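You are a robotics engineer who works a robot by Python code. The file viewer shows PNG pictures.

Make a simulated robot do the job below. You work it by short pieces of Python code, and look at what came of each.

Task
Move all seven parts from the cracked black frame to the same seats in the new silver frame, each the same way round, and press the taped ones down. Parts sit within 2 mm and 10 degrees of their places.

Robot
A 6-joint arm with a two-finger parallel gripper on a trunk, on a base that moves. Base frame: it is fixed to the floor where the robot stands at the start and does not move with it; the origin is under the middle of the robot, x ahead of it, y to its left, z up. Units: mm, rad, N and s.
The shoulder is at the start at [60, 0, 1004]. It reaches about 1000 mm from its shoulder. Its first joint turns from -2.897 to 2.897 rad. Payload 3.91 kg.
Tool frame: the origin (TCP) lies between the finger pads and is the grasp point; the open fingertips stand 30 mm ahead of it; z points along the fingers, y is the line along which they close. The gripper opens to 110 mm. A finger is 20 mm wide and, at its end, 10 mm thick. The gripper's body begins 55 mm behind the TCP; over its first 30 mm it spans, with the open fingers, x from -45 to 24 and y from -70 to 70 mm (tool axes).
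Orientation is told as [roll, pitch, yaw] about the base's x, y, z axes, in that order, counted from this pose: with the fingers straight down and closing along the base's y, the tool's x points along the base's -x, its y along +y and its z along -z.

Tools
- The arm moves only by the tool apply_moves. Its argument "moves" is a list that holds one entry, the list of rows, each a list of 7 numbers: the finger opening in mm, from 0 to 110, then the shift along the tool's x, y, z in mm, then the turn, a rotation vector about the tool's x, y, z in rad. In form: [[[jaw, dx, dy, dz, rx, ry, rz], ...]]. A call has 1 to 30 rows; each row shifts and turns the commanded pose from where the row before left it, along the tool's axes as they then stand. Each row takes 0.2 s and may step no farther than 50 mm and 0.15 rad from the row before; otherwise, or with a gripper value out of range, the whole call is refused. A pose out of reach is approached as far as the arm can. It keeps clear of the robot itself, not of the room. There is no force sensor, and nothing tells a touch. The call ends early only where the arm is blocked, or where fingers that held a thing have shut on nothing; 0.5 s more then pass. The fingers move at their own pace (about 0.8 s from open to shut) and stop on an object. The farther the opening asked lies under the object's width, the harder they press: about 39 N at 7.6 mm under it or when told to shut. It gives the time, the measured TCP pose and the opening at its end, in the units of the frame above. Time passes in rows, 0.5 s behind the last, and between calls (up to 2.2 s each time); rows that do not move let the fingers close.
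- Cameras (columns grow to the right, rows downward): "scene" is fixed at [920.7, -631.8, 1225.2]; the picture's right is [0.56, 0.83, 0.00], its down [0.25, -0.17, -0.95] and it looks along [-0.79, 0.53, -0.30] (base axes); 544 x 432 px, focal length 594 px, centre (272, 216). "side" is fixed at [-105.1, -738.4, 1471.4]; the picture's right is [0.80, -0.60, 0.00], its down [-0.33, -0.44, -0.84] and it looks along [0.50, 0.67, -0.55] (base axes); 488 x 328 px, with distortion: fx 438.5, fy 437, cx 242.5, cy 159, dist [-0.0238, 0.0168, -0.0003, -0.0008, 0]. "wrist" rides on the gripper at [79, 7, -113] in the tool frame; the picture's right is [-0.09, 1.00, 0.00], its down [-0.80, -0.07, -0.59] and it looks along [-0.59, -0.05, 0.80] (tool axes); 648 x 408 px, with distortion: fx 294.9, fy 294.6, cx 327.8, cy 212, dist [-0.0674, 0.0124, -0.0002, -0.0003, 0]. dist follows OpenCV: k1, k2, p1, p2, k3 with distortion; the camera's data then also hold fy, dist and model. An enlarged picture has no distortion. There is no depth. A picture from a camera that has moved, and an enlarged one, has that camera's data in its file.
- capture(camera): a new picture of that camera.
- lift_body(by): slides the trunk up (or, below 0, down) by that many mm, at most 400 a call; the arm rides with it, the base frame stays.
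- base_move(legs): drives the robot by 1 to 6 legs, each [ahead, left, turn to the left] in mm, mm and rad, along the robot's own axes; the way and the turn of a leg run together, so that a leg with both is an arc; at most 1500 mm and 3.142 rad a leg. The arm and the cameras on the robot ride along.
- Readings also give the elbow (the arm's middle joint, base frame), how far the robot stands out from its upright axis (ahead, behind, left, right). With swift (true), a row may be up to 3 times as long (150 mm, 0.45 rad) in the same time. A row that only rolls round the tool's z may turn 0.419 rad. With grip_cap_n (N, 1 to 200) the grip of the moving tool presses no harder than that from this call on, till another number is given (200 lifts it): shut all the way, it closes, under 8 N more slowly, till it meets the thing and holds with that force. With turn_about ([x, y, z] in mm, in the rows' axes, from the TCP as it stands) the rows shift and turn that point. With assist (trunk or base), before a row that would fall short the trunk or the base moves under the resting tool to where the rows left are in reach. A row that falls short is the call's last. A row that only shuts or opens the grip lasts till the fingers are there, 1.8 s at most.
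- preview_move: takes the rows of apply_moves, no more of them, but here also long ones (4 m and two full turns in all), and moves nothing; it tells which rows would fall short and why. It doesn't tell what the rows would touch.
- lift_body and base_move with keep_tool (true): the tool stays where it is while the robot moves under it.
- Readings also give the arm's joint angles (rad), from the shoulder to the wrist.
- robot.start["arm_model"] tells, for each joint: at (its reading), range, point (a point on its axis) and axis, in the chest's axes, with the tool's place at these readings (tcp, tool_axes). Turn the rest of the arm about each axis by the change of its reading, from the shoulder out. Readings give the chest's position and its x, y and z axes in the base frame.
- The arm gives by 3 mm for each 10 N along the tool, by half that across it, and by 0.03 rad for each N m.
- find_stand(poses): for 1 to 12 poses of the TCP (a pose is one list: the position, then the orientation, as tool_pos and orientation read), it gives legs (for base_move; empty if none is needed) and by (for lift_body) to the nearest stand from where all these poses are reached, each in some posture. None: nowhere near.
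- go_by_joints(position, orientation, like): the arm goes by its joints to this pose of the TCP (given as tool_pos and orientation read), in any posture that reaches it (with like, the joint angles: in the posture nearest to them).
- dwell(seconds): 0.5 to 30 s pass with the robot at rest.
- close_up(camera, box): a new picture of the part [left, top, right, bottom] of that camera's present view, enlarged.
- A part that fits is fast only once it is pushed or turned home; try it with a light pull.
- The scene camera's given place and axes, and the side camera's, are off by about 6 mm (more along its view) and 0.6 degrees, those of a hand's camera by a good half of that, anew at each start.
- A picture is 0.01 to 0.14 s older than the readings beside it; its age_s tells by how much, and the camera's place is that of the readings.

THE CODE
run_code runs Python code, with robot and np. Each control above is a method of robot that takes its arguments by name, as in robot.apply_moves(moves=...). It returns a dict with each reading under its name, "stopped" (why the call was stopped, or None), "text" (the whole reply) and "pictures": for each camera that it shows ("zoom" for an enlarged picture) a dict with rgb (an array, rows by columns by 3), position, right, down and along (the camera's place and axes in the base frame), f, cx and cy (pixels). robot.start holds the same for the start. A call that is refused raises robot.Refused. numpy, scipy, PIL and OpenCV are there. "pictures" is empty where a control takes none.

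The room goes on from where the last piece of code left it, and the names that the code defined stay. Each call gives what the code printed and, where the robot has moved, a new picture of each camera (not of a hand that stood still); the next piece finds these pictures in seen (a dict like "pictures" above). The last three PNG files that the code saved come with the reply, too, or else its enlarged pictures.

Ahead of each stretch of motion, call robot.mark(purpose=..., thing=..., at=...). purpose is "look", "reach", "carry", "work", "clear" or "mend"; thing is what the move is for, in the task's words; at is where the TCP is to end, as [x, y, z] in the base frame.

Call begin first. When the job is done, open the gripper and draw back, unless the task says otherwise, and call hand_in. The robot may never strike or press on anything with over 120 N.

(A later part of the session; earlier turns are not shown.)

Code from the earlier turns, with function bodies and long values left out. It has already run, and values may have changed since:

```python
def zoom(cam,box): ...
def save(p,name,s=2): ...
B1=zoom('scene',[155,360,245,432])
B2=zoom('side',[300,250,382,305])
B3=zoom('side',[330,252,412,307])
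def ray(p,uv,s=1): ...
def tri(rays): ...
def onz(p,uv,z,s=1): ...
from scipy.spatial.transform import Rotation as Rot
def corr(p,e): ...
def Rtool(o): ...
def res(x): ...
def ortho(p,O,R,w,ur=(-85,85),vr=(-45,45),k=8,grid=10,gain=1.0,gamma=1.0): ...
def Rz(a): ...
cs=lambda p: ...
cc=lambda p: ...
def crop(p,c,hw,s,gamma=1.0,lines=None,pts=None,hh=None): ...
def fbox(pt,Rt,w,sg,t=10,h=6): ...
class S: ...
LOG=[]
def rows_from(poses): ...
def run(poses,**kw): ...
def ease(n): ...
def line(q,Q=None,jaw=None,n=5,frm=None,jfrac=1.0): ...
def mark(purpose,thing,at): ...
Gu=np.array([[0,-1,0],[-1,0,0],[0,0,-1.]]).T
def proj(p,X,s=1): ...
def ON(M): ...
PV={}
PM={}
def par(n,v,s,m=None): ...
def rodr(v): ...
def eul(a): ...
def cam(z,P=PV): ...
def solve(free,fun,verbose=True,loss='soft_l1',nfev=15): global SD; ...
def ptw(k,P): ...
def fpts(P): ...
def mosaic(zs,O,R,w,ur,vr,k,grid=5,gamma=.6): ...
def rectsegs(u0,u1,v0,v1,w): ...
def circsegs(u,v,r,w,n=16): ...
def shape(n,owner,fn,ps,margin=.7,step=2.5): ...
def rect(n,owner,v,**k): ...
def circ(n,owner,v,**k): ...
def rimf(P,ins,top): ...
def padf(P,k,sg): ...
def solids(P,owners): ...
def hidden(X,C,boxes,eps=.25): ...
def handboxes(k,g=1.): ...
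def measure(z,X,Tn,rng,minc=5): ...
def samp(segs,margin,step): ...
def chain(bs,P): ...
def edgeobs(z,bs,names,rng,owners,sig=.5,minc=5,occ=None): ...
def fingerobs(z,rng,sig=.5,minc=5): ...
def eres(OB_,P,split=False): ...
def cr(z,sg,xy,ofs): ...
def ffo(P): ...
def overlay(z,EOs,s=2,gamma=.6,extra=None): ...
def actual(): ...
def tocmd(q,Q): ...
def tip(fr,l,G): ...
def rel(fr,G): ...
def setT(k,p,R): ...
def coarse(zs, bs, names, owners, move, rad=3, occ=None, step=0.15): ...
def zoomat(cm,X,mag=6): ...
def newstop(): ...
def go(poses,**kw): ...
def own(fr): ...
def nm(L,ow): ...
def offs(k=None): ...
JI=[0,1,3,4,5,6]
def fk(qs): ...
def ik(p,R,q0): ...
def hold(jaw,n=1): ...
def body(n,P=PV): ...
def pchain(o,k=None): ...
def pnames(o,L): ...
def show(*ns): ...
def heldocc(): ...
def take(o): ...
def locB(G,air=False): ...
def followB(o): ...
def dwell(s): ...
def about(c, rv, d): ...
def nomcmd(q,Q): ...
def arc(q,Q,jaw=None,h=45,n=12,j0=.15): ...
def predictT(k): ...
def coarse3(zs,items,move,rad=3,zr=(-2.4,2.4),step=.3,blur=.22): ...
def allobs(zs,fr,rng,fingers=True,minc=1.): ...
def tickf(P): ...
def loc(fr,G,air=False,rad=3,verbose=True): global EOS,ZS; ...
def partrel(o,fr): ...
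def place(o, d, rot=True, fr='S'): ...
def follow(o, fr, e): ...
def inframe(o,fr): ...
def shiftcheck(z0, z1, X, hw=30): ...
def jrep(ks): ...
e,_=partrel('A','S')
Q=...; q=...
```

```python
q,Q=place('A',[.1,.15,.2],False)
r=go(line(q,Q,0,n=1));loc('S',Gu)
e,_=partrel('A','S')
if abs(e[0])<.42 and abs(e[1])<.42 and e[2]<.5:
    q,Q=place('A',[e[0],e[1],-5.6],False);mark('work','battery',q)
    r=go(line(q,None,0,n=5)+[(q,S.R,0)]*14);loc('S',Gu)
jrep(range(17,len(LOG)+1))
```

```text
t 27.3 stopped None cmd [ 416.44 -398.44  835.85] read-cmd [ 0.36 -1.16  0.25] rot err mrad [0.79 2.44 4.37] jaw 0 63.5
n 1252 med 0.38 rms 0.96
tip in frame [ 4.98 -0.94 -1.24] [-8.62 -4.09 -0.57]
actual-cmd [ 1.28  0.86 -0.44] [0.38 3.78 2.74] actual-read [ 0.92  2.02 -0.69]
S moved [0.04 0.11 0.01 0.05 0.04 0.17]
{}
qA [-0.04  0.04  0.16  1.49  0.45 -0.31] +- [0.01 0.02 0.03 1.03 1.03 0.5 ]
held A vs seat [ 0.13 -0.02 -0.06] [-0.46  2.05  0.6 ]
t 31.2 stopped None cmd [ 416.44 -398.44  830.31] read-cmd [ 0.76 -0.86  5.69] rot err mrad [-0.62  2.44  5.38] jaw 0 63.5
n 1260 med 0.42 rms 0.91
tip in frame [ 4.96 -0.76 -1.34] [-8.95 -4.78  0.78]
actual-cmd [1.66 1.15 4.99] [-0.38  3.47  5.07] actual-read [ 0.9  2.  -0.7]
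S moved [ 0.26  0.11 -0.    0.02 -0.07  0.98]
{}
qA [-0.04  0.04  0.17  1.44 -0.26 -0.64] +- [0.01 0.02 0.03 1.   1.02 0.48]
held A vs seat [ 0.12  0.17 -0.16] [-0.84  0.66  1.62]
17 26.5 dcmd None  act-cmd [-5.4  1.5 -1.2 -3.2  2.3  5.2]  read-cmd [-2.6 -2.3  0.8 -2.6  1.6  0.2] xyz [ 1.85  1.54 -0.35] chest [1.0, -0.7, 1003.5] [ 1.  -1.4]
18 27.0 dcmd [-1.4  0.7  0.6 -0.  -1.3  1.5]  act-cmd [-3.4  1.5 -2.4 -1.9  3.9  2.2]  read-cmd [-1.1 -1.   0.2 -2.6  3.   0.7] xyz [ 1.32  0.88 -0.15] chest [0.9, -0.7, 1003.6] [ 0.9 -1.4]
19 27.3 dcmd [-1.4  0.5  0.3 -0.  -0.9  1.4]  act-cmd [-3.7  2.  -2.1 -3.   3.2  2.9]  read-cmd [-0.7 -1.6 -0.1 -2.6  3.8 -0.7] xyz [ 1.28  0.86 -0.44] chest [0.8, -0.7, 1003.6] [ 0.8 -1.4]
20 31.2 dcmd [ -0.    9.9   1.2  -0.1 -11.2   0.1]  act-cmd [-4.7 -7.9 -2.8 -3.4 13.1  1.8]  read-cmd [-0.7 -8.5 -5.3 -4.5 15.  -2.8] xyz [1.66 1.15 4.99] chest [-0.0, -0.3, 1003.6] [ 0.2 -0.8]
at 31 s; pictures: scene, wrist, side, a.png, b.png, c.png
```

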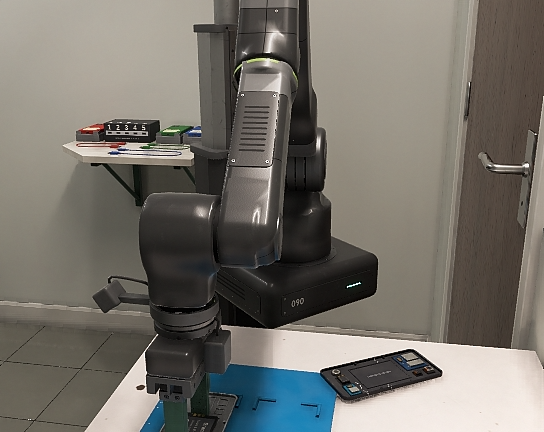

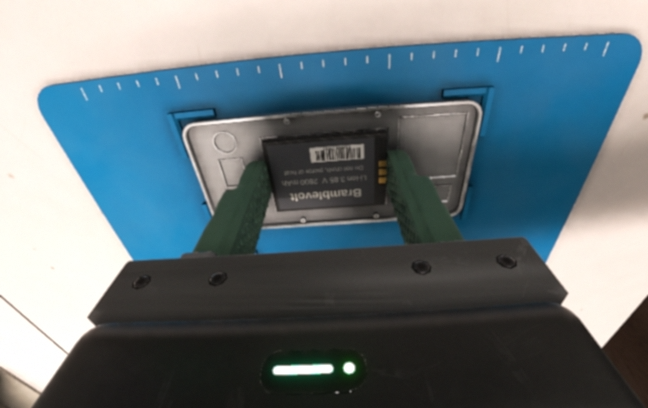

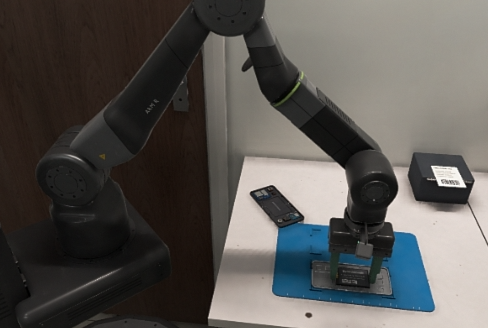

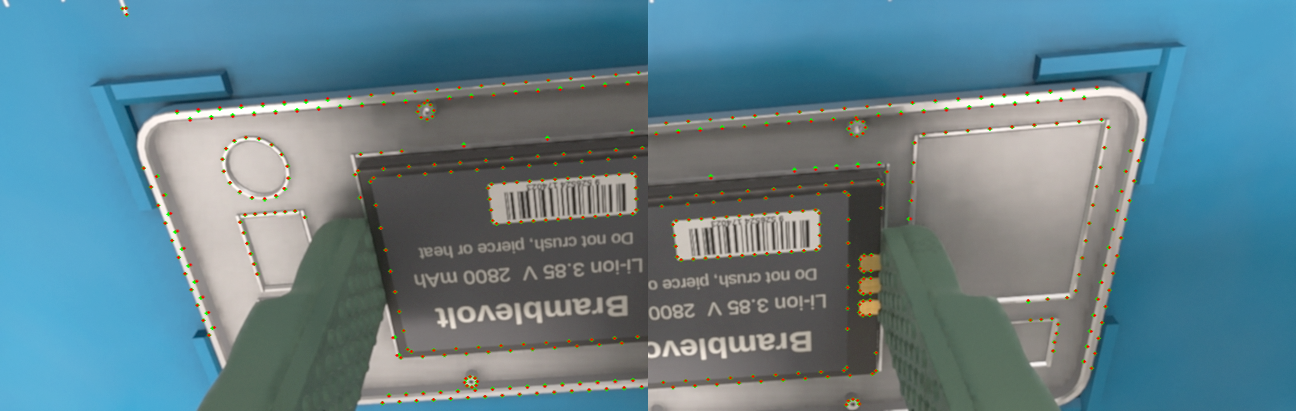

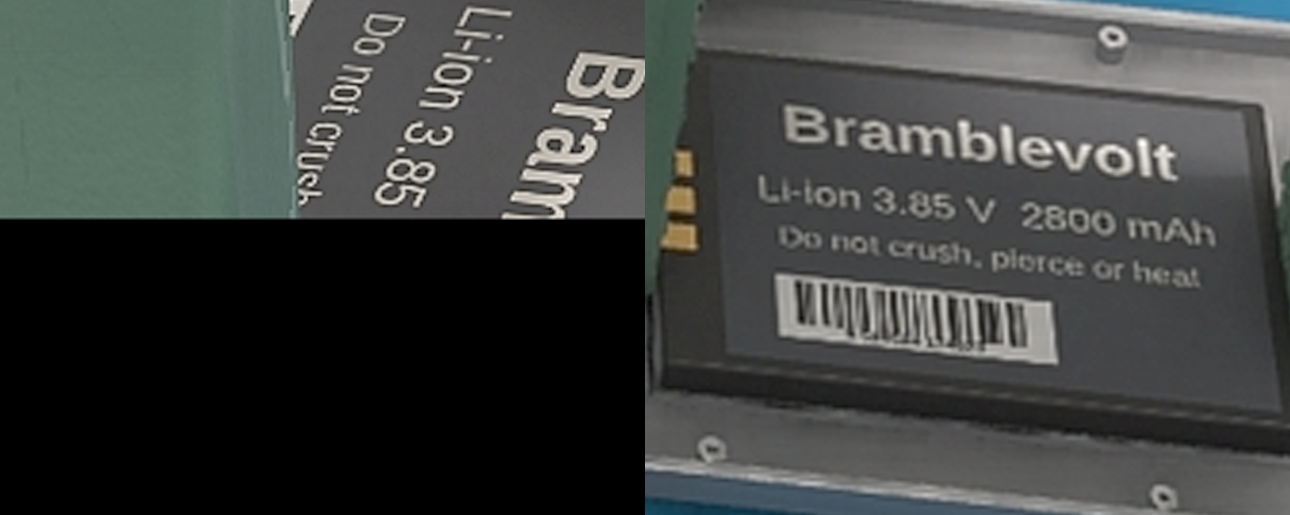

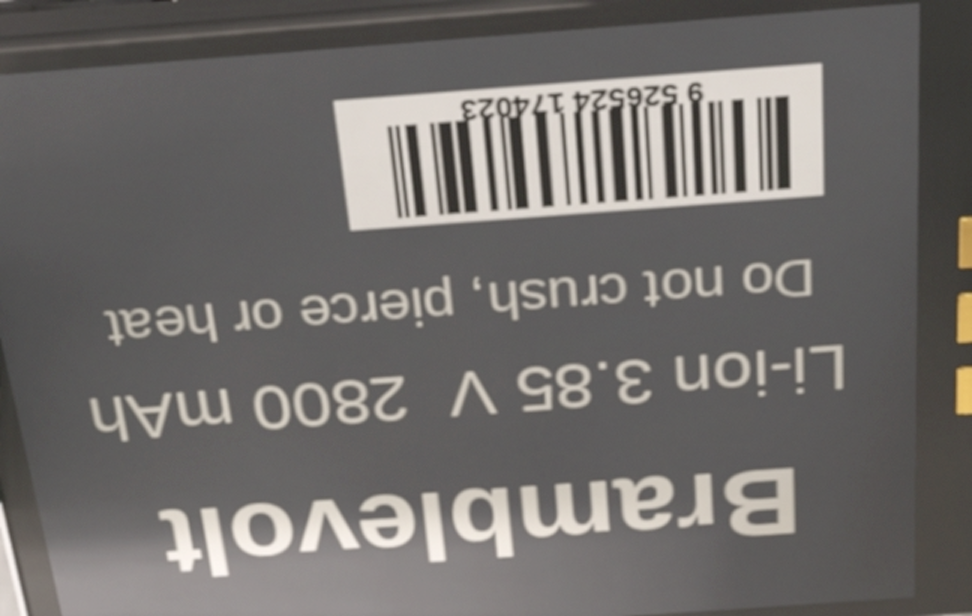

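```python
Z0=ZS;O0,R0_=body('S');Srest=PV['S'].copy()
q=S.p+[-.4,-.4,8.1];mark('work','battery',q)
r=go(line(q,None,0,n=6));PV['T%d'%len(LOG)][2]-=.8;loc('S',Gu,air=True,rad=1.5);print(PV['S']-Srest)
print('wrist',shiftcheck(Z0[0],ZS[0],[O0+R0_@[57,-22,-2]]),'side',shiftcheck(Z0[4],ZS[4],[O0+R0_@[57,-22,-2],O0+R0_@[0,-10,2]],20))
```

```text
t 32.7 stopped None cmd [ 416.04 -398.84  838.41] read-cmd [ 1.86  0.34 -0.21] rot err mrad [-0.62  2.44  3.38] jaw 0 63.5
n 1266 med 0.43 rms 0.95
tip in frame [4.83 0.26 0.13] [-9.54 -4.45 -1.26]
actual-cmd [ 2.8   2.55 -1.54] [-0.84  3.06  3.03] actual-read [ 0.94  2.2  -1.33]
S moved [ 0.13  0.17  0.09  0.54 -0.94 -0.  ]
{}
qA [-0.04  0.05  0.16  1.65  0.34 -0.51] +- [0.01 0.02 0.03 1.03 1.03 0.49]
held A vs seat [-0.02  1.19  1.3 ] [-1.21  1.57 -0.28]
[ 0.13  0.17  0.09  0.   -0.   -0.  ]
wrist [[-0.49 -6.47]] side [[ 0.24 -0.25]
 [ 0.18 -5.41]]
at 33 s; pictures: scene, wrist, side, a.png, b.png, c.png
```

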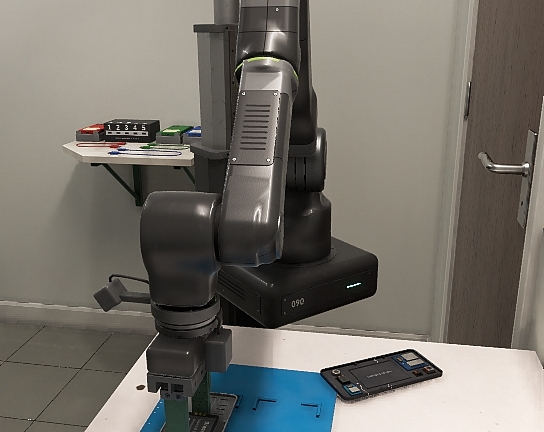

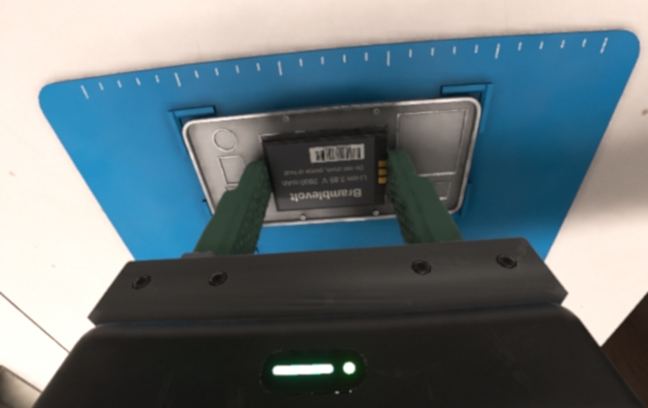

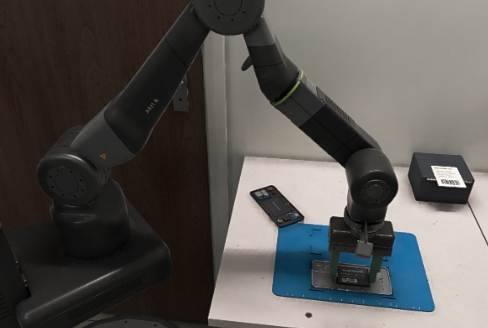

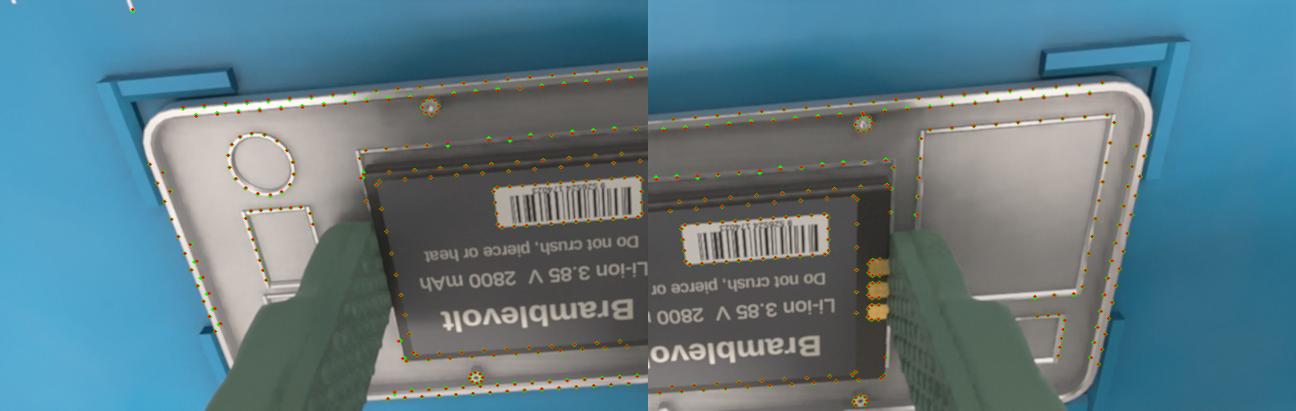

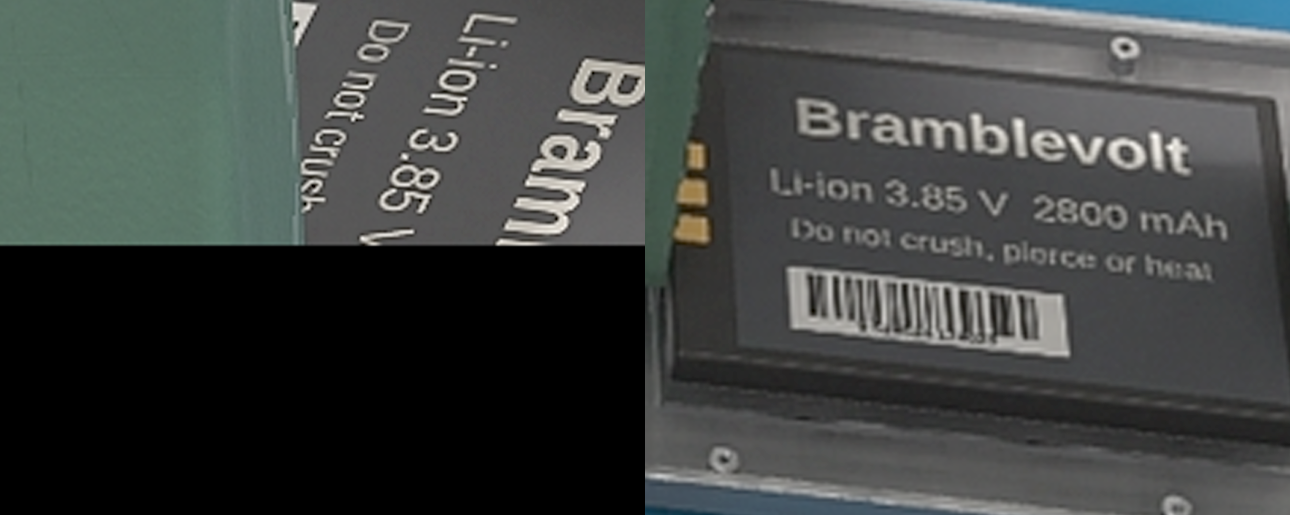

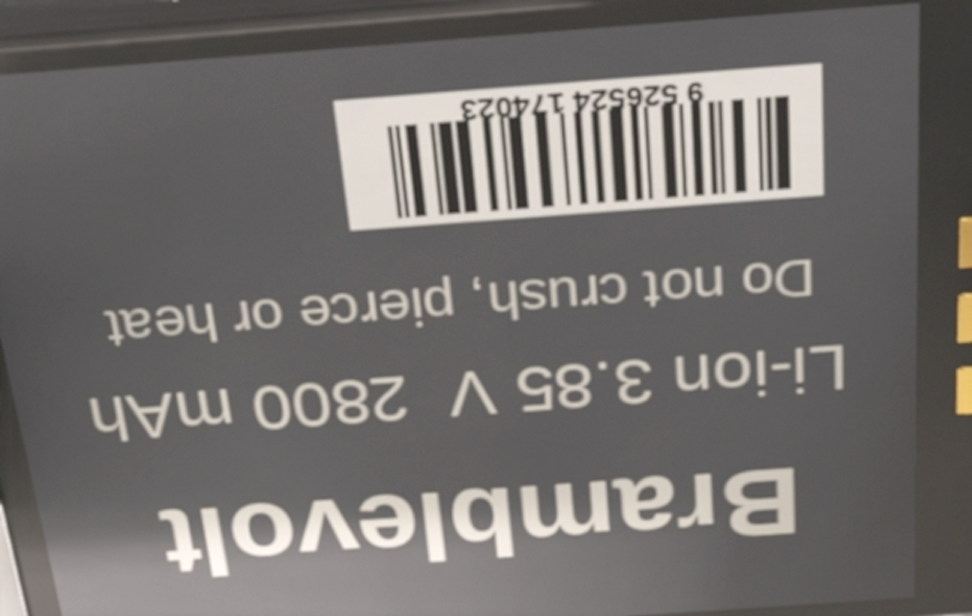

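```python
def quick(fr,G,same=True):
    k=len(LOG);T='T%d'%k;O,R=body(fr)
    if same:setT(k,*body('T%d'%(k-1)))
    zs=[zoomat('wrist',O+R@[u,-13,0],2.8) for u in (44,-42)]+[zoomat('side',O+R@[0,-8,0],5)]
    coarse3(zs,allobs(zs,fr,2,True,-1),T,1.5,(-1.5,1.5));PM[T]=PV[T].copy()
    for rng in (3,2):
        EO=allobs(zs,fr,rng);solve([T],lambda P:eres(EO,P),verbose=False,nfev=4)
    offs();print('   ',np.array(S.last['joint angles'])*1000,S.last['chest position'],np.array(S.last['chest axes'])[2]*1000,S.last['robot x, y, heading'],zs[0]['position'])
quick('S',Gu,False)
for d in (.5,.5,.5,1,2):
    dwell(d);quick('S',Gu)
save(ZS[2],'c.png',.5)
```

```text
actual-cmd [ 2.79  2.54 -1.54] [-0.31  2.79  2.53] actual-read [ 0.93  2.2  -1.33]
    [  714.   862.     0.  1442.   -10.   833. -1492.] [0.1, -1.7, 1004.4] [   1.    -1.4 1000. ] [-0.2, 2.3, 0.002] [ 358.6 -448.8  951.6]
33.2 [417.8, -398.7, 838.3] 63.5
actual-cmd [ 2.69  2.15 -1.11] [-0.09  2.14  2.66] actual-read [ 0.93  2.01 -1.  ]
    [  714.   862.     0.  1442.   -10.   833. -1492.] [0.1, -1.7, 1004.4] [   1.    -1.4 1000. ] [-0.2, 2.3, 0.002] [ 358.4 -449.   951.7]
33.7 [417.8, -398.7, 838.2] 63.5
actual-cmd [ 2.6   2.13 -1.16] [-0.64  1.6   2.29] actual-read [ 0.84  1.99 -0.95]
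    [  714.   862.     0.  1442.   -10.   833. -1492.] [0.1, -1.7, 1004.4] [   1.    -1.4 1000. ] [-0.2, 2.3, 0.002] [ 358.4 -449.   951.6]
34.2 [417.8, -398.7, 838.1] 63.5
actual-cmd [ 2.59  2.11 -1.19] [-0.44  2.16  2.11] actual-read [ 0.84  1.97 -0.88]
    [  714.   862.     0.  1442.   -10.   833. -1492.] [0.1, -1.7, 1004.4] [   1.    -1.4 1000. ] [-0.2, 2.3, 0.002] [ 358.4 -449.   951.5]
35.2 [417.8, -398.7, 838.1] 63.5
actual-cmd [ 2.63  2.11 -1.22] [-0.52  2.17  2.12] actual-read [ 0.87  1.97 -0.91]
    [  714.   862.     0.  1442.   -10.   833. -1492.] [0.1, -1.7, 1004.4] [   1.    -1.4 1000. ] [-0.2, 2.3, 0.002] [ 358.4 -449.   951.5]
37.2 [417.8, -398.7, 838.1] 63.5
actual-cmd [ 2.61  2.13 -1.26] [-0.63  1.55  1.95] actual-read [ 0.85  1.99 -0.95]
    [  714.   862.     0.  1442.   -10.   833. -1492.] [0.1, -1.7, 1004.4] [   1.    -1.4 1000. ] [-0.2, 2.3, 0.002] [ 358.4 -449.   951.5]
at 37 s; pictures: scene, wrist, side, c.png
```

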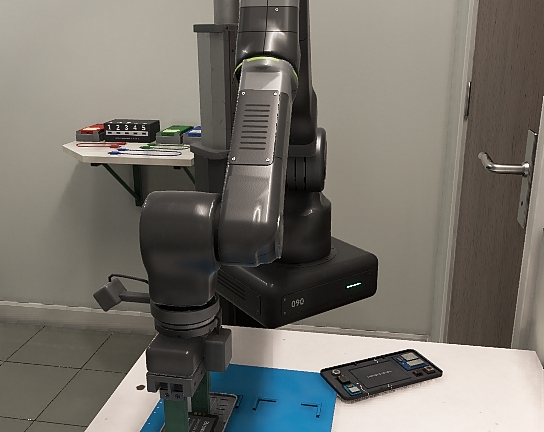

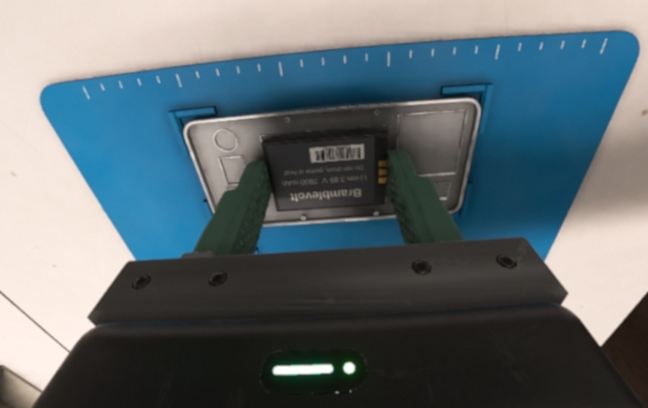

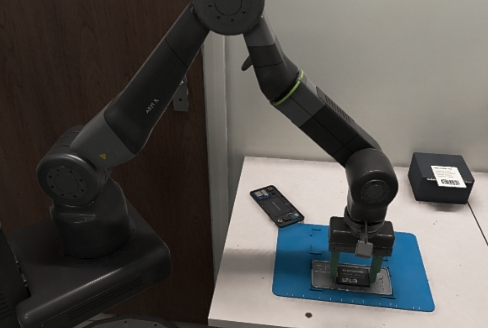

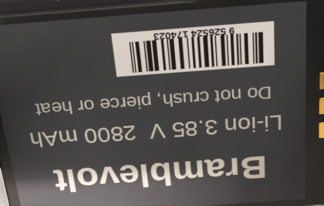

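```python
def go(poses,settle=.5,**kw):
    r=robot.apply_moves(moves=[rows_from(poses)],**kw);stp=r['stopped']
    S.p,S.R,S.jaw=np.array(poses[-1][0],float),poses[-1][1],poses[-1][2]
    if stp: print('STOPPED',r['text'])
    if settle: r=robot.dwell(seconds=settle)
    S.last=r;LOG.append((S.p.copy(),S.R.copy(),S.jaw,{k:v for k,v in r.items() if k!='pictures'}));newstop()
    print('t',r['time'],'cmd',S.p,'read-cmd',np.array(r['tool_pos'])-S.p,'rot err',1000*Rot.from_matrix(Rtool(r['orientation'])@S.R.T).as_rotvec(),'jaw',S.jaw,r['grip_width'])
    if stp: raise RuntimeError(stp)
    return r
OFF=np.array([2.1,2.0,-1.15])
PV['S'][2]=806.64;PV['S'][3:5]=0
q,Q=place('A',[0,0,2.0],False);mark('work','battery',q)
ps=line(q+[0,0,8],None,0,n=3);ps+=line(q,None,0,n=3,frm=ps[-1])
r=go(ps);loc('S',Gu)
q,Q=place('A',[0,0,.3],False)
r=go(line(q,Q,0,n=2));loc('S',Gu)
```

```text
t 39.1 cmd [ 415.36 -399.29  838.73] read-cmd [0.34 0.19 1.37] rot err [-0.62  2.44  3.38] jaw 0 63.5
n 1279 med 0.4 rms 0.97
tip in frame [ 4.37 -1.6   1.88] [-8.83 -4.4  -1.79]
actual-cmd [ 1.9   2.01 -0.2 ] [-0.03  4.07  2.  ] actual-read [ 1.56  1.83 -1.57]
S moved [ 0.02  0.04  0.01  0.09 -0.04 -0.51]
{}
qA [-0.03  0.03  0.17  1.2   0.29 -0.51] +- [0.01 0.02 0.03 1.01 1.03 0.5 ]
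held A vs seat [-0.47 -0.68  3.06] [-0.96  1.57 -0.82]
t 40.3 cmd [ 416.18 -399.13  835.97] read-cmd [ 0.02 -0.07 -1.37] rot err [0.8  3.86 3.36] jaw 0 63.5
n 1264 med 0.41 rms 1.02
tip in frame [ 4.82 -0.6  -1.24] [-8.45 -4.01 -1.35]
actual-cmd [ 2.27  2.03 -0.55] [0.5 4.  2.6] actual-read [2.25 2.1  0.81]
S moved [ 0.17 -0.2   0.    0.04 -0.06  0.17]
{}
qA [-0.04  0.05  0.15  1.6   0.46 -0.6 ] +- [0.01 0.02 0.03 1.02 1.04 0.49]
held A vs seat [-0.03  0.33 -0.07] [-0.17  2.13 -0.47]
at 40 s; pictures: scene, wrist, side, a.png, b.png, c.png
```

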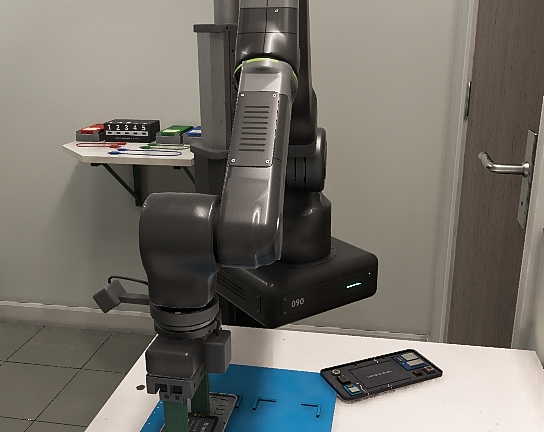

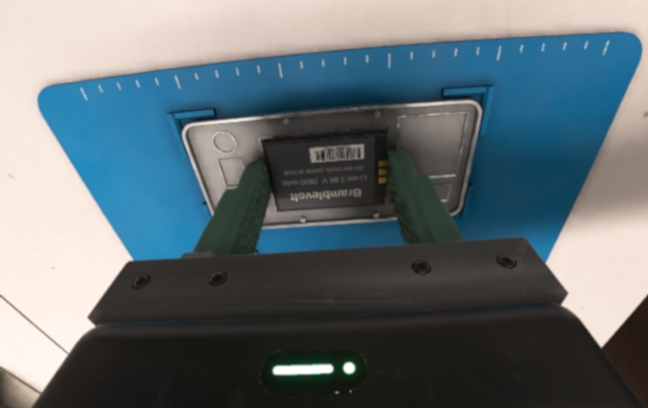

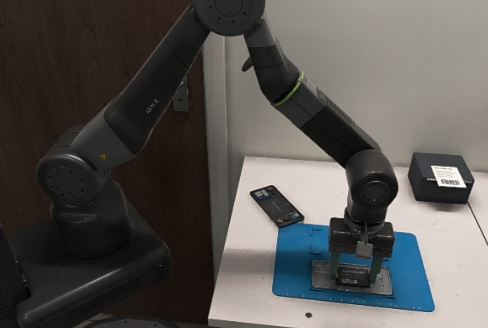

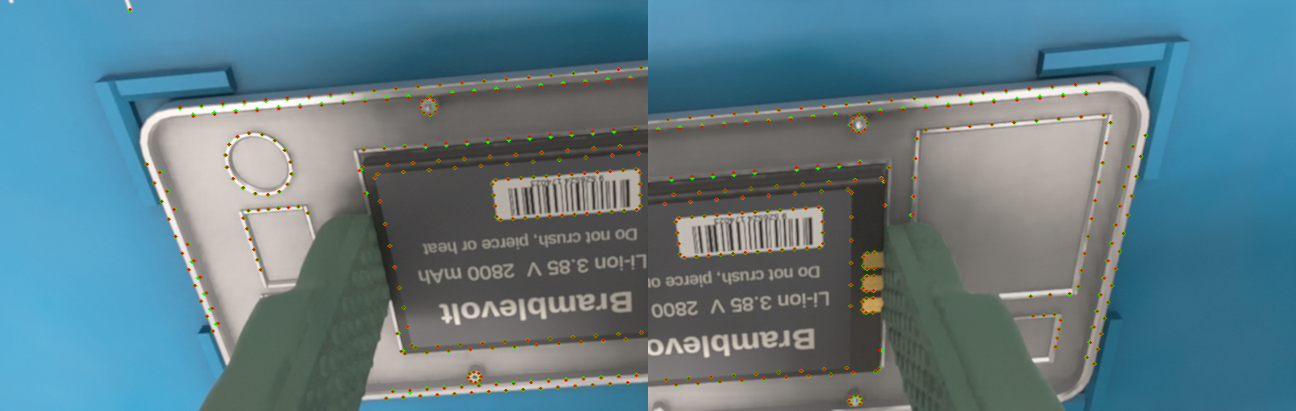

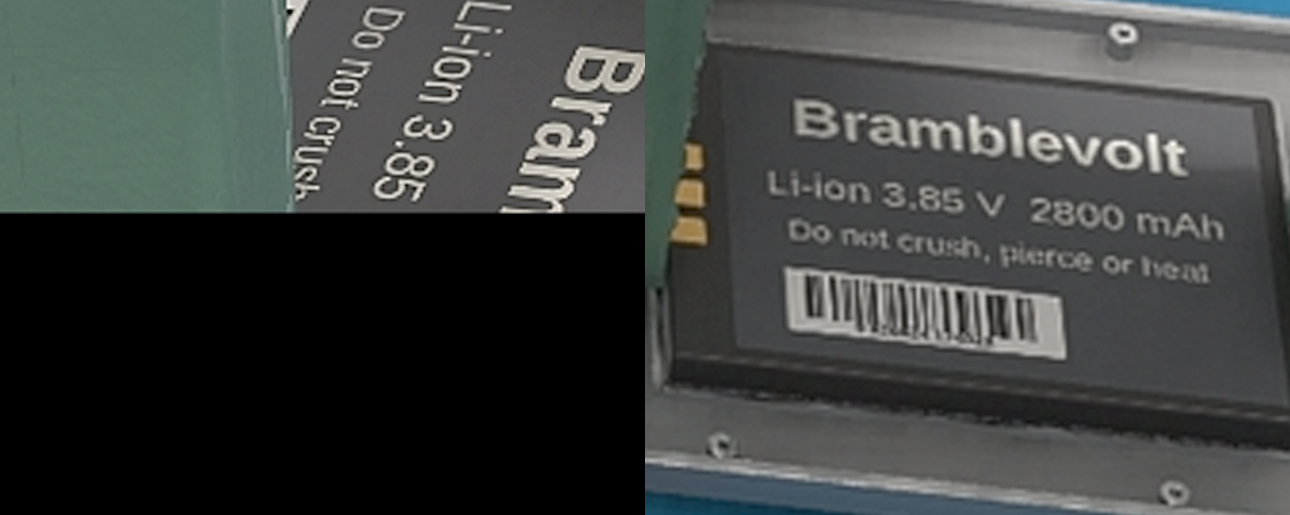

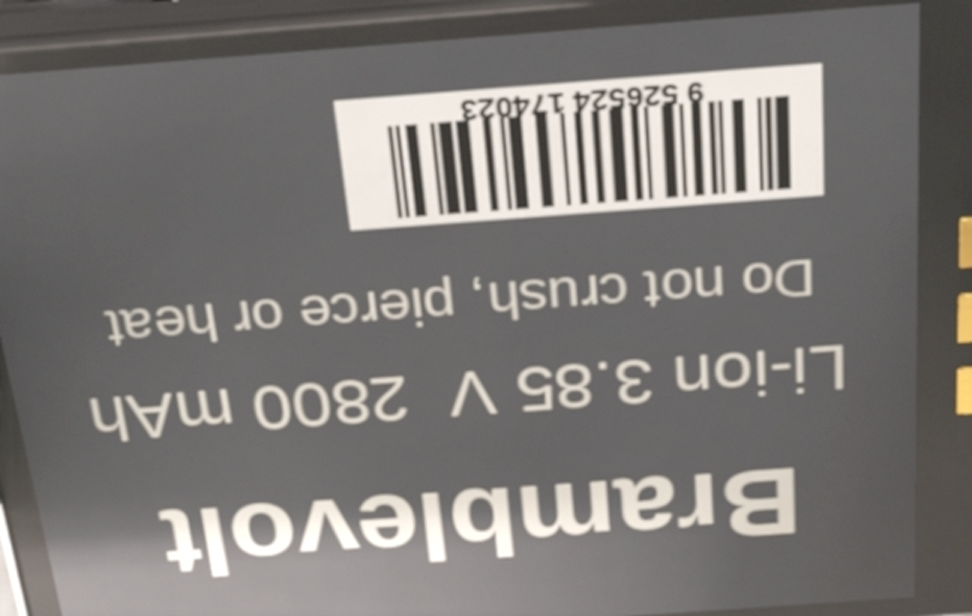

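```python
Z1=ZS;O0,R0_=body('S')
q=S.p+[0,0,-4.5];mark('work','battery',q)
r=go(line(q,None,0,n=4),settle=2);loc('S',Gu)
pts=[O0+R0_@l for l in ([57,-22,-2],[-59,19,-2],[-22,-31,0],[22,-31,0],[0,-12,2],[10,12,2],[21.8,-53,-4],[-28.2,-53,-4])]
print('side: before->after\n',shiftcheck(Z1[4],ZS[4],pts,20).T,'\nstart->now\n',shiftcheck(ZS[4],B2,pts[1:4]+pts[6:],20).T,shiftcheck(ZS[4],B3,pts[:1],20),'\npress2->now\n',shiftcheck(Z0[4],ZS[4],pts,20).T)
pts=[O0+R0_@l for l in ([-59,19,-2],[-70,31,0],[-22,31,0],[-10,12,2])]
print('scene\n',shiftcheck(Z1[3],ZS[3],pts,24).T,'\n',shiftcheck(B1,ZS[3],pts[:3],24).T,'\n',shiftcheck(Z0[3],ZS[3],pts,24).T);print(PV['S'],PV['X'])
```

```text
t 43.2 cmd [ 416.18 -399.13  831.47] read-cmd [ 0.82 -0.67  3.33] rot err [0.8  3.86 3.36] jaw 0 63.5
n 1263 med 0.46 rms 1.05
tip in frame [ 4.86 -0.53 -1.38] [-7.41 -2.65 -0.88]
actual-cmd [2.73 1.39 3.8 ] [2.27 4.22 3.36] actual-read [1.91 2.06 0.47]
S moved [ 0.37 -0.61 -0.    0.05  0.05  0.29]
{}
qA [-0.06  0.05  0.15  1.81 -0.09 -0.59] +- [0.01 0.02 0.03 1.03 1.05 0.5 ]
held A vs seat [-0.    0.41 -0.22] [1.08 2.95 0.01]
side: before->after
 [[1.43 1.52 0.11 2.22 2.11 1.69 0.48 0.35]
 [0.78 0.36 1.59 1.72 0.37 0.7  0.4  0.04]] 
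start->now
 [[ -1.72  -6.24  11.07  -0.04   0.02]
 [ -3.12  -1.92 -15.39   0.24   0.16]] [[-1.59  0.3 ]] 
press2->now
 [[ 2.12  2.11 -1.12  3.14  2.41  1.65 -0.07  0.17]
 [-0.    0.07 -0.11  0.71  0.17 -0.18 -0.26 -0.16]]
scene
 [[ 2.24 -1.86 -1.29 -2.24]
 [ 2.98  1.65  2.26  2.84]] 
 [[0.49 2.31 2.75]
 [2.32 2.25 2.87]] 
 [[-0.12 -1.63 -1.31  0.14]
 [ 2.73  2.12  2.82  2.85]]
[ 415.74 -394.14  806.65    0.     -0.     -0.78] [ 414.69 -394.12  806.71    0.      0.     -0.78]
at 43 s; pictures: scene, wrist, side, a.png, b.png, c.png
```

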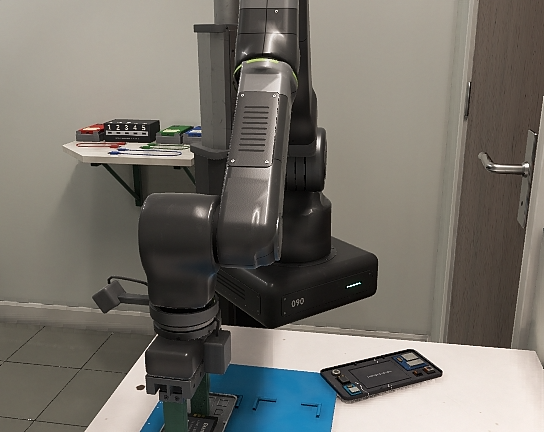

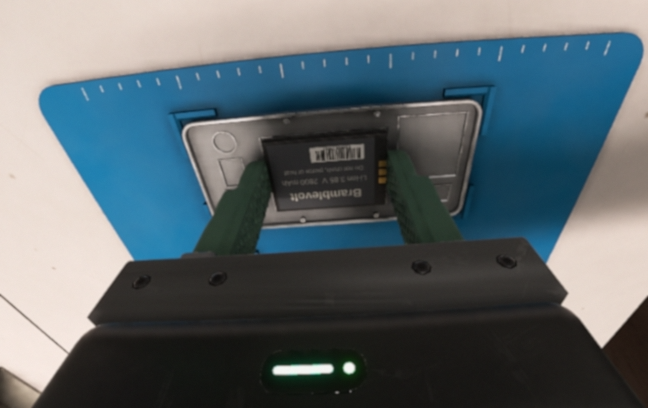

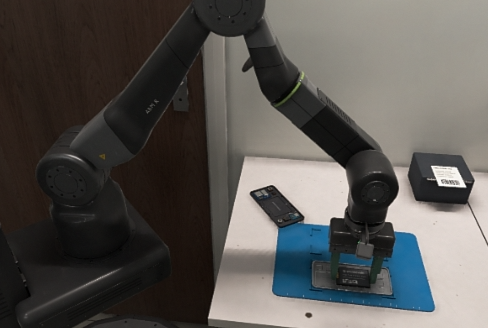

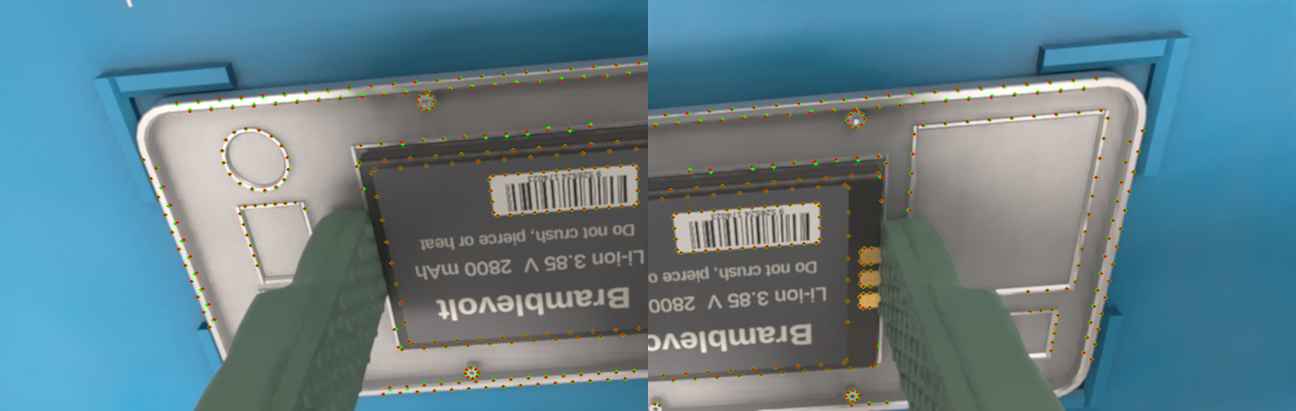

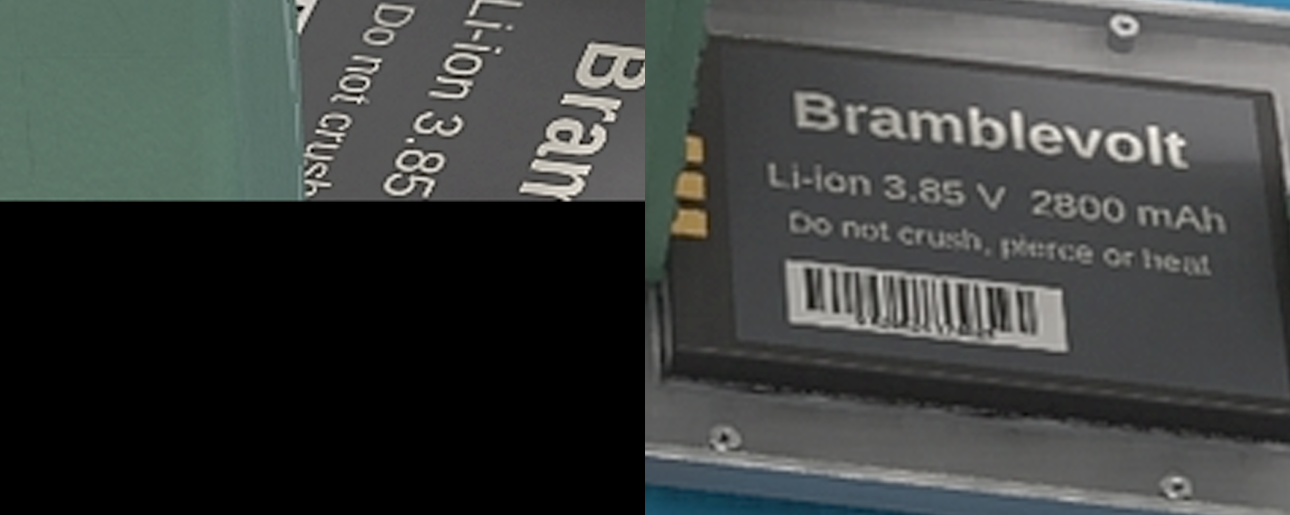

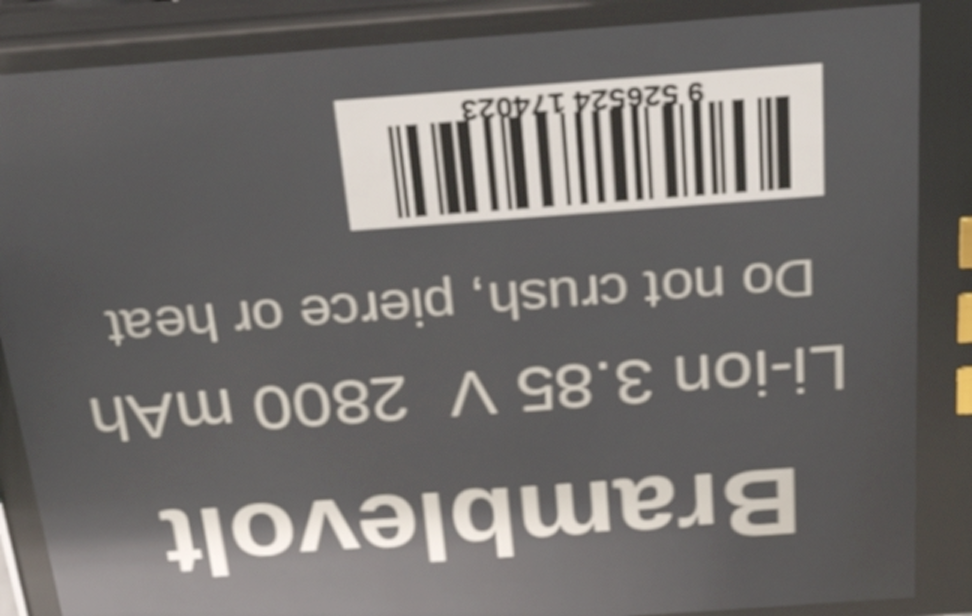

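```python
q=S.p+[-.45,-.55,4.3];mark('work','battery',q)
r=go(line(q,None,0,n=4));loc('S',Gu);Z0=ZS;O0,R0_=body('S');Srest=PV['S'].copy()
q=S.p+[0,0,1.3]
r=go(hold(0,2)+line(q,None,0,n=3),grip_cap_n=1);loc('S',Gu,air=True,rad=1.5);print(PV['S']-Srest)
print('wrist',shiftcheck(Z0[0],ZS[0],[O0+R0_@[57,-22,-2],O0+R0_@[5,-12,2]]),'side',shiftcheck(Z0[4],ZS[4],[O0+R0_@[57,-22,-2],O0+R0_@[0,-10,2]],20))
```

```text
t 44.7 cmd [ 415.73 -399.68  835.77] read-cmd [ 0.77 -0.12 -0.87] rot err [0.09 1.74 0.38] jaw 0 63.5
n 1266 med 0.45 rms 1.07
tip in frame [ 4.78 -0.61 -1.26] [-7.97 -4.5  -1.65]
actual-cmd [ 2.72  1.95 -0.38] [0.57 3.25 1.74] actual-read [1.94 2.07 0.49]
S moved [-0.32 -0.04  0.    0.05 -0.04 -0.86]
{}
qA [-0.03  0.05  0.18  1.88  0.62 -0.44] +- [0.01 0.02 0.03 1.04 1.04 0.5 ]
held A vs seat [-0.05  0.31 -0.07] [ 0.59  1.79 -0.6 ]
t 46.4 cmd [ 415.73 -399.68  837.07] read-cmd [ 2.07 -0.22 -1.87] rot err [3.63 3.85 3.35] jaw 0 63.4
n 1244 med 0.45 rms 1.1
tip in frame [ 4.81 -0.63 -1.21] [-7.61 -3.04 -1.78]
actual-cmd [ 2.28  1.58 -1.78] [5.59 2.62 2.61] actual-read [0.21 1.8  0.09]
S moved [-0.43 -0.2  -0.14  3.63  1.65  1.  ]
{}
qA [-0.04  0.06  0.17  0.9   1.36 -0.08] +- [0.01 0.02 0.03 1.06 1.05 0.49]
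held A vs seat [-0.04  0.31 -0.03] [-0.03  3.99 -0.37]
[-0.43 -0.2  -0.14  0.    0.    0.  ]
wrist [[ 0.14  0.18]
 [-0.04  0.16]] side [[-0.37  1.11]
 [-0.63  0.11]]
at 46 s; pictures: scene, wrist, side, a.png, b.png, c.png
```

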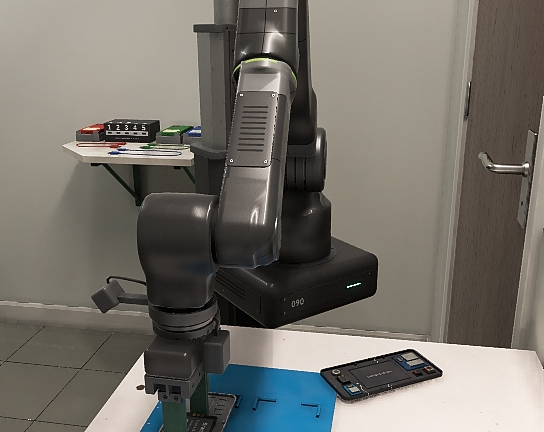

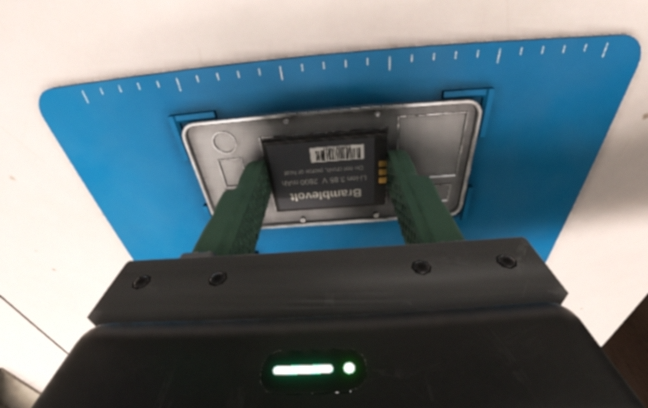

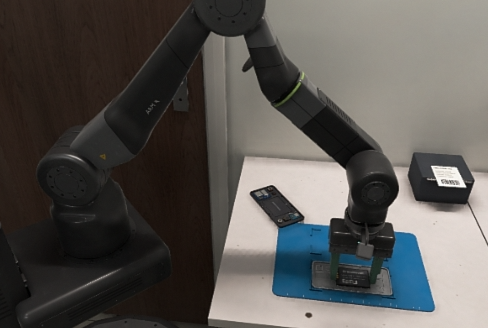

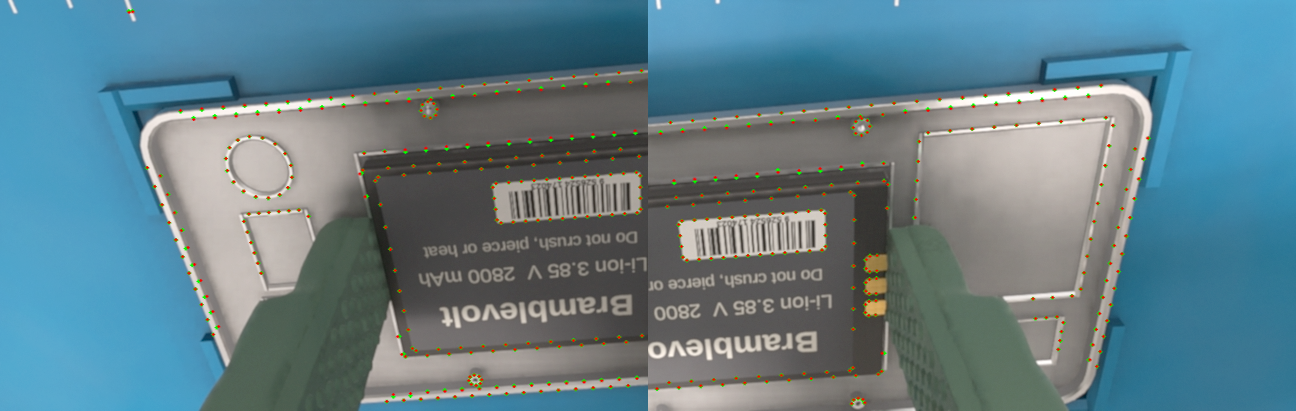

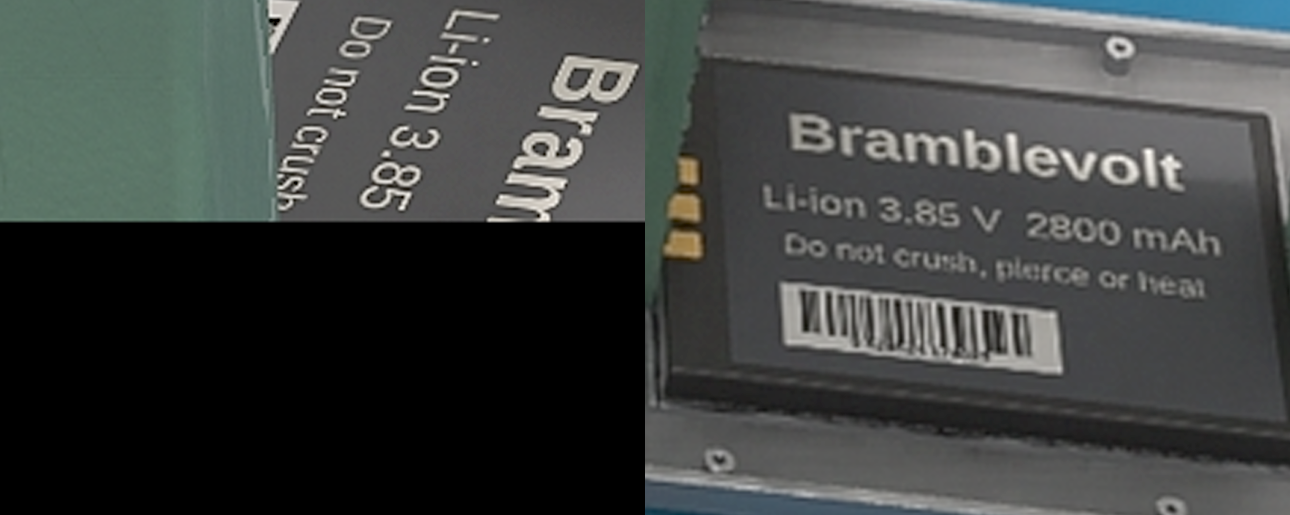

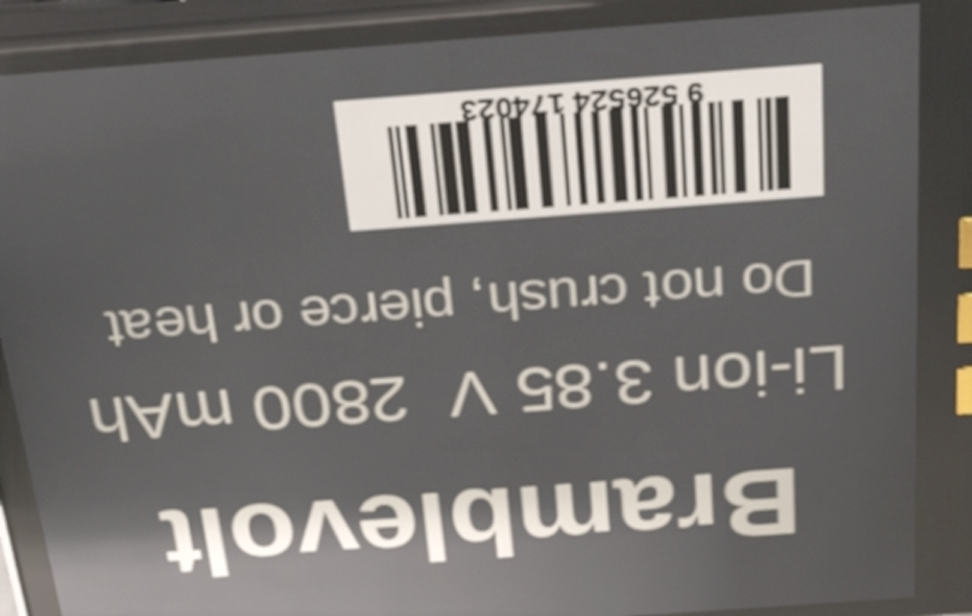

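```python
Z0=ZS;O0,R0_=body('S')
q=S.p+[0,0,.7]
r=go(line(q,None,0,n=2));loc('S',Gu,air=True,rad=1.5);print(PV['S']-Srest)
print('wrist',shiftcheck(Z0[0],ZS[0],[O0+R0_@[57,-22,-2],O0+R0_@[5,-12,2]]),'side',shiftcheck(Z0[4],ZS[4],[O0+R0_@[57,-22,-2],O0+R0_@[0,-10,2]],20))
```

```text
t 47.8 cmd [ 415.73 -399.68  837.77] read-cmd [ 1.97 -0.72 -2.47] rot err [3.63 3.85 3.35] jaw 0 63.4
n 1267 med 0.45 rms 1.07
tip in frame [ 4.95 -0.77 -1.08] [-6.8  -0.75 -2.19]
actual-cmd [ 2.06  0.97 -2.27] [4.93 2.23 1.13] actual-read [0.09 1.69 0.2 ]
S moved [-0.21 -0.42  0.06 -1.01 -3.04 -1.07]
{}
qA [-0.04  0.03  0.21 -0.22  0.65  0.08] +- [0.01 0.02 0.03 1.02 1.03 0.5 ]
held A vs seat [0.11 0.14 0.13] [-0.34  5.58 -0.63]
[-0.64 -0.62 -0.08  0.   -0.   -0.  ]
wrist [[0.58 0.31]
 [0.23 0.19]] side [[0.61 0.77]
 [0.78 0.92]]
at 48 s; pictures: scene, wrist, side, a.png, b.png, c.png
```

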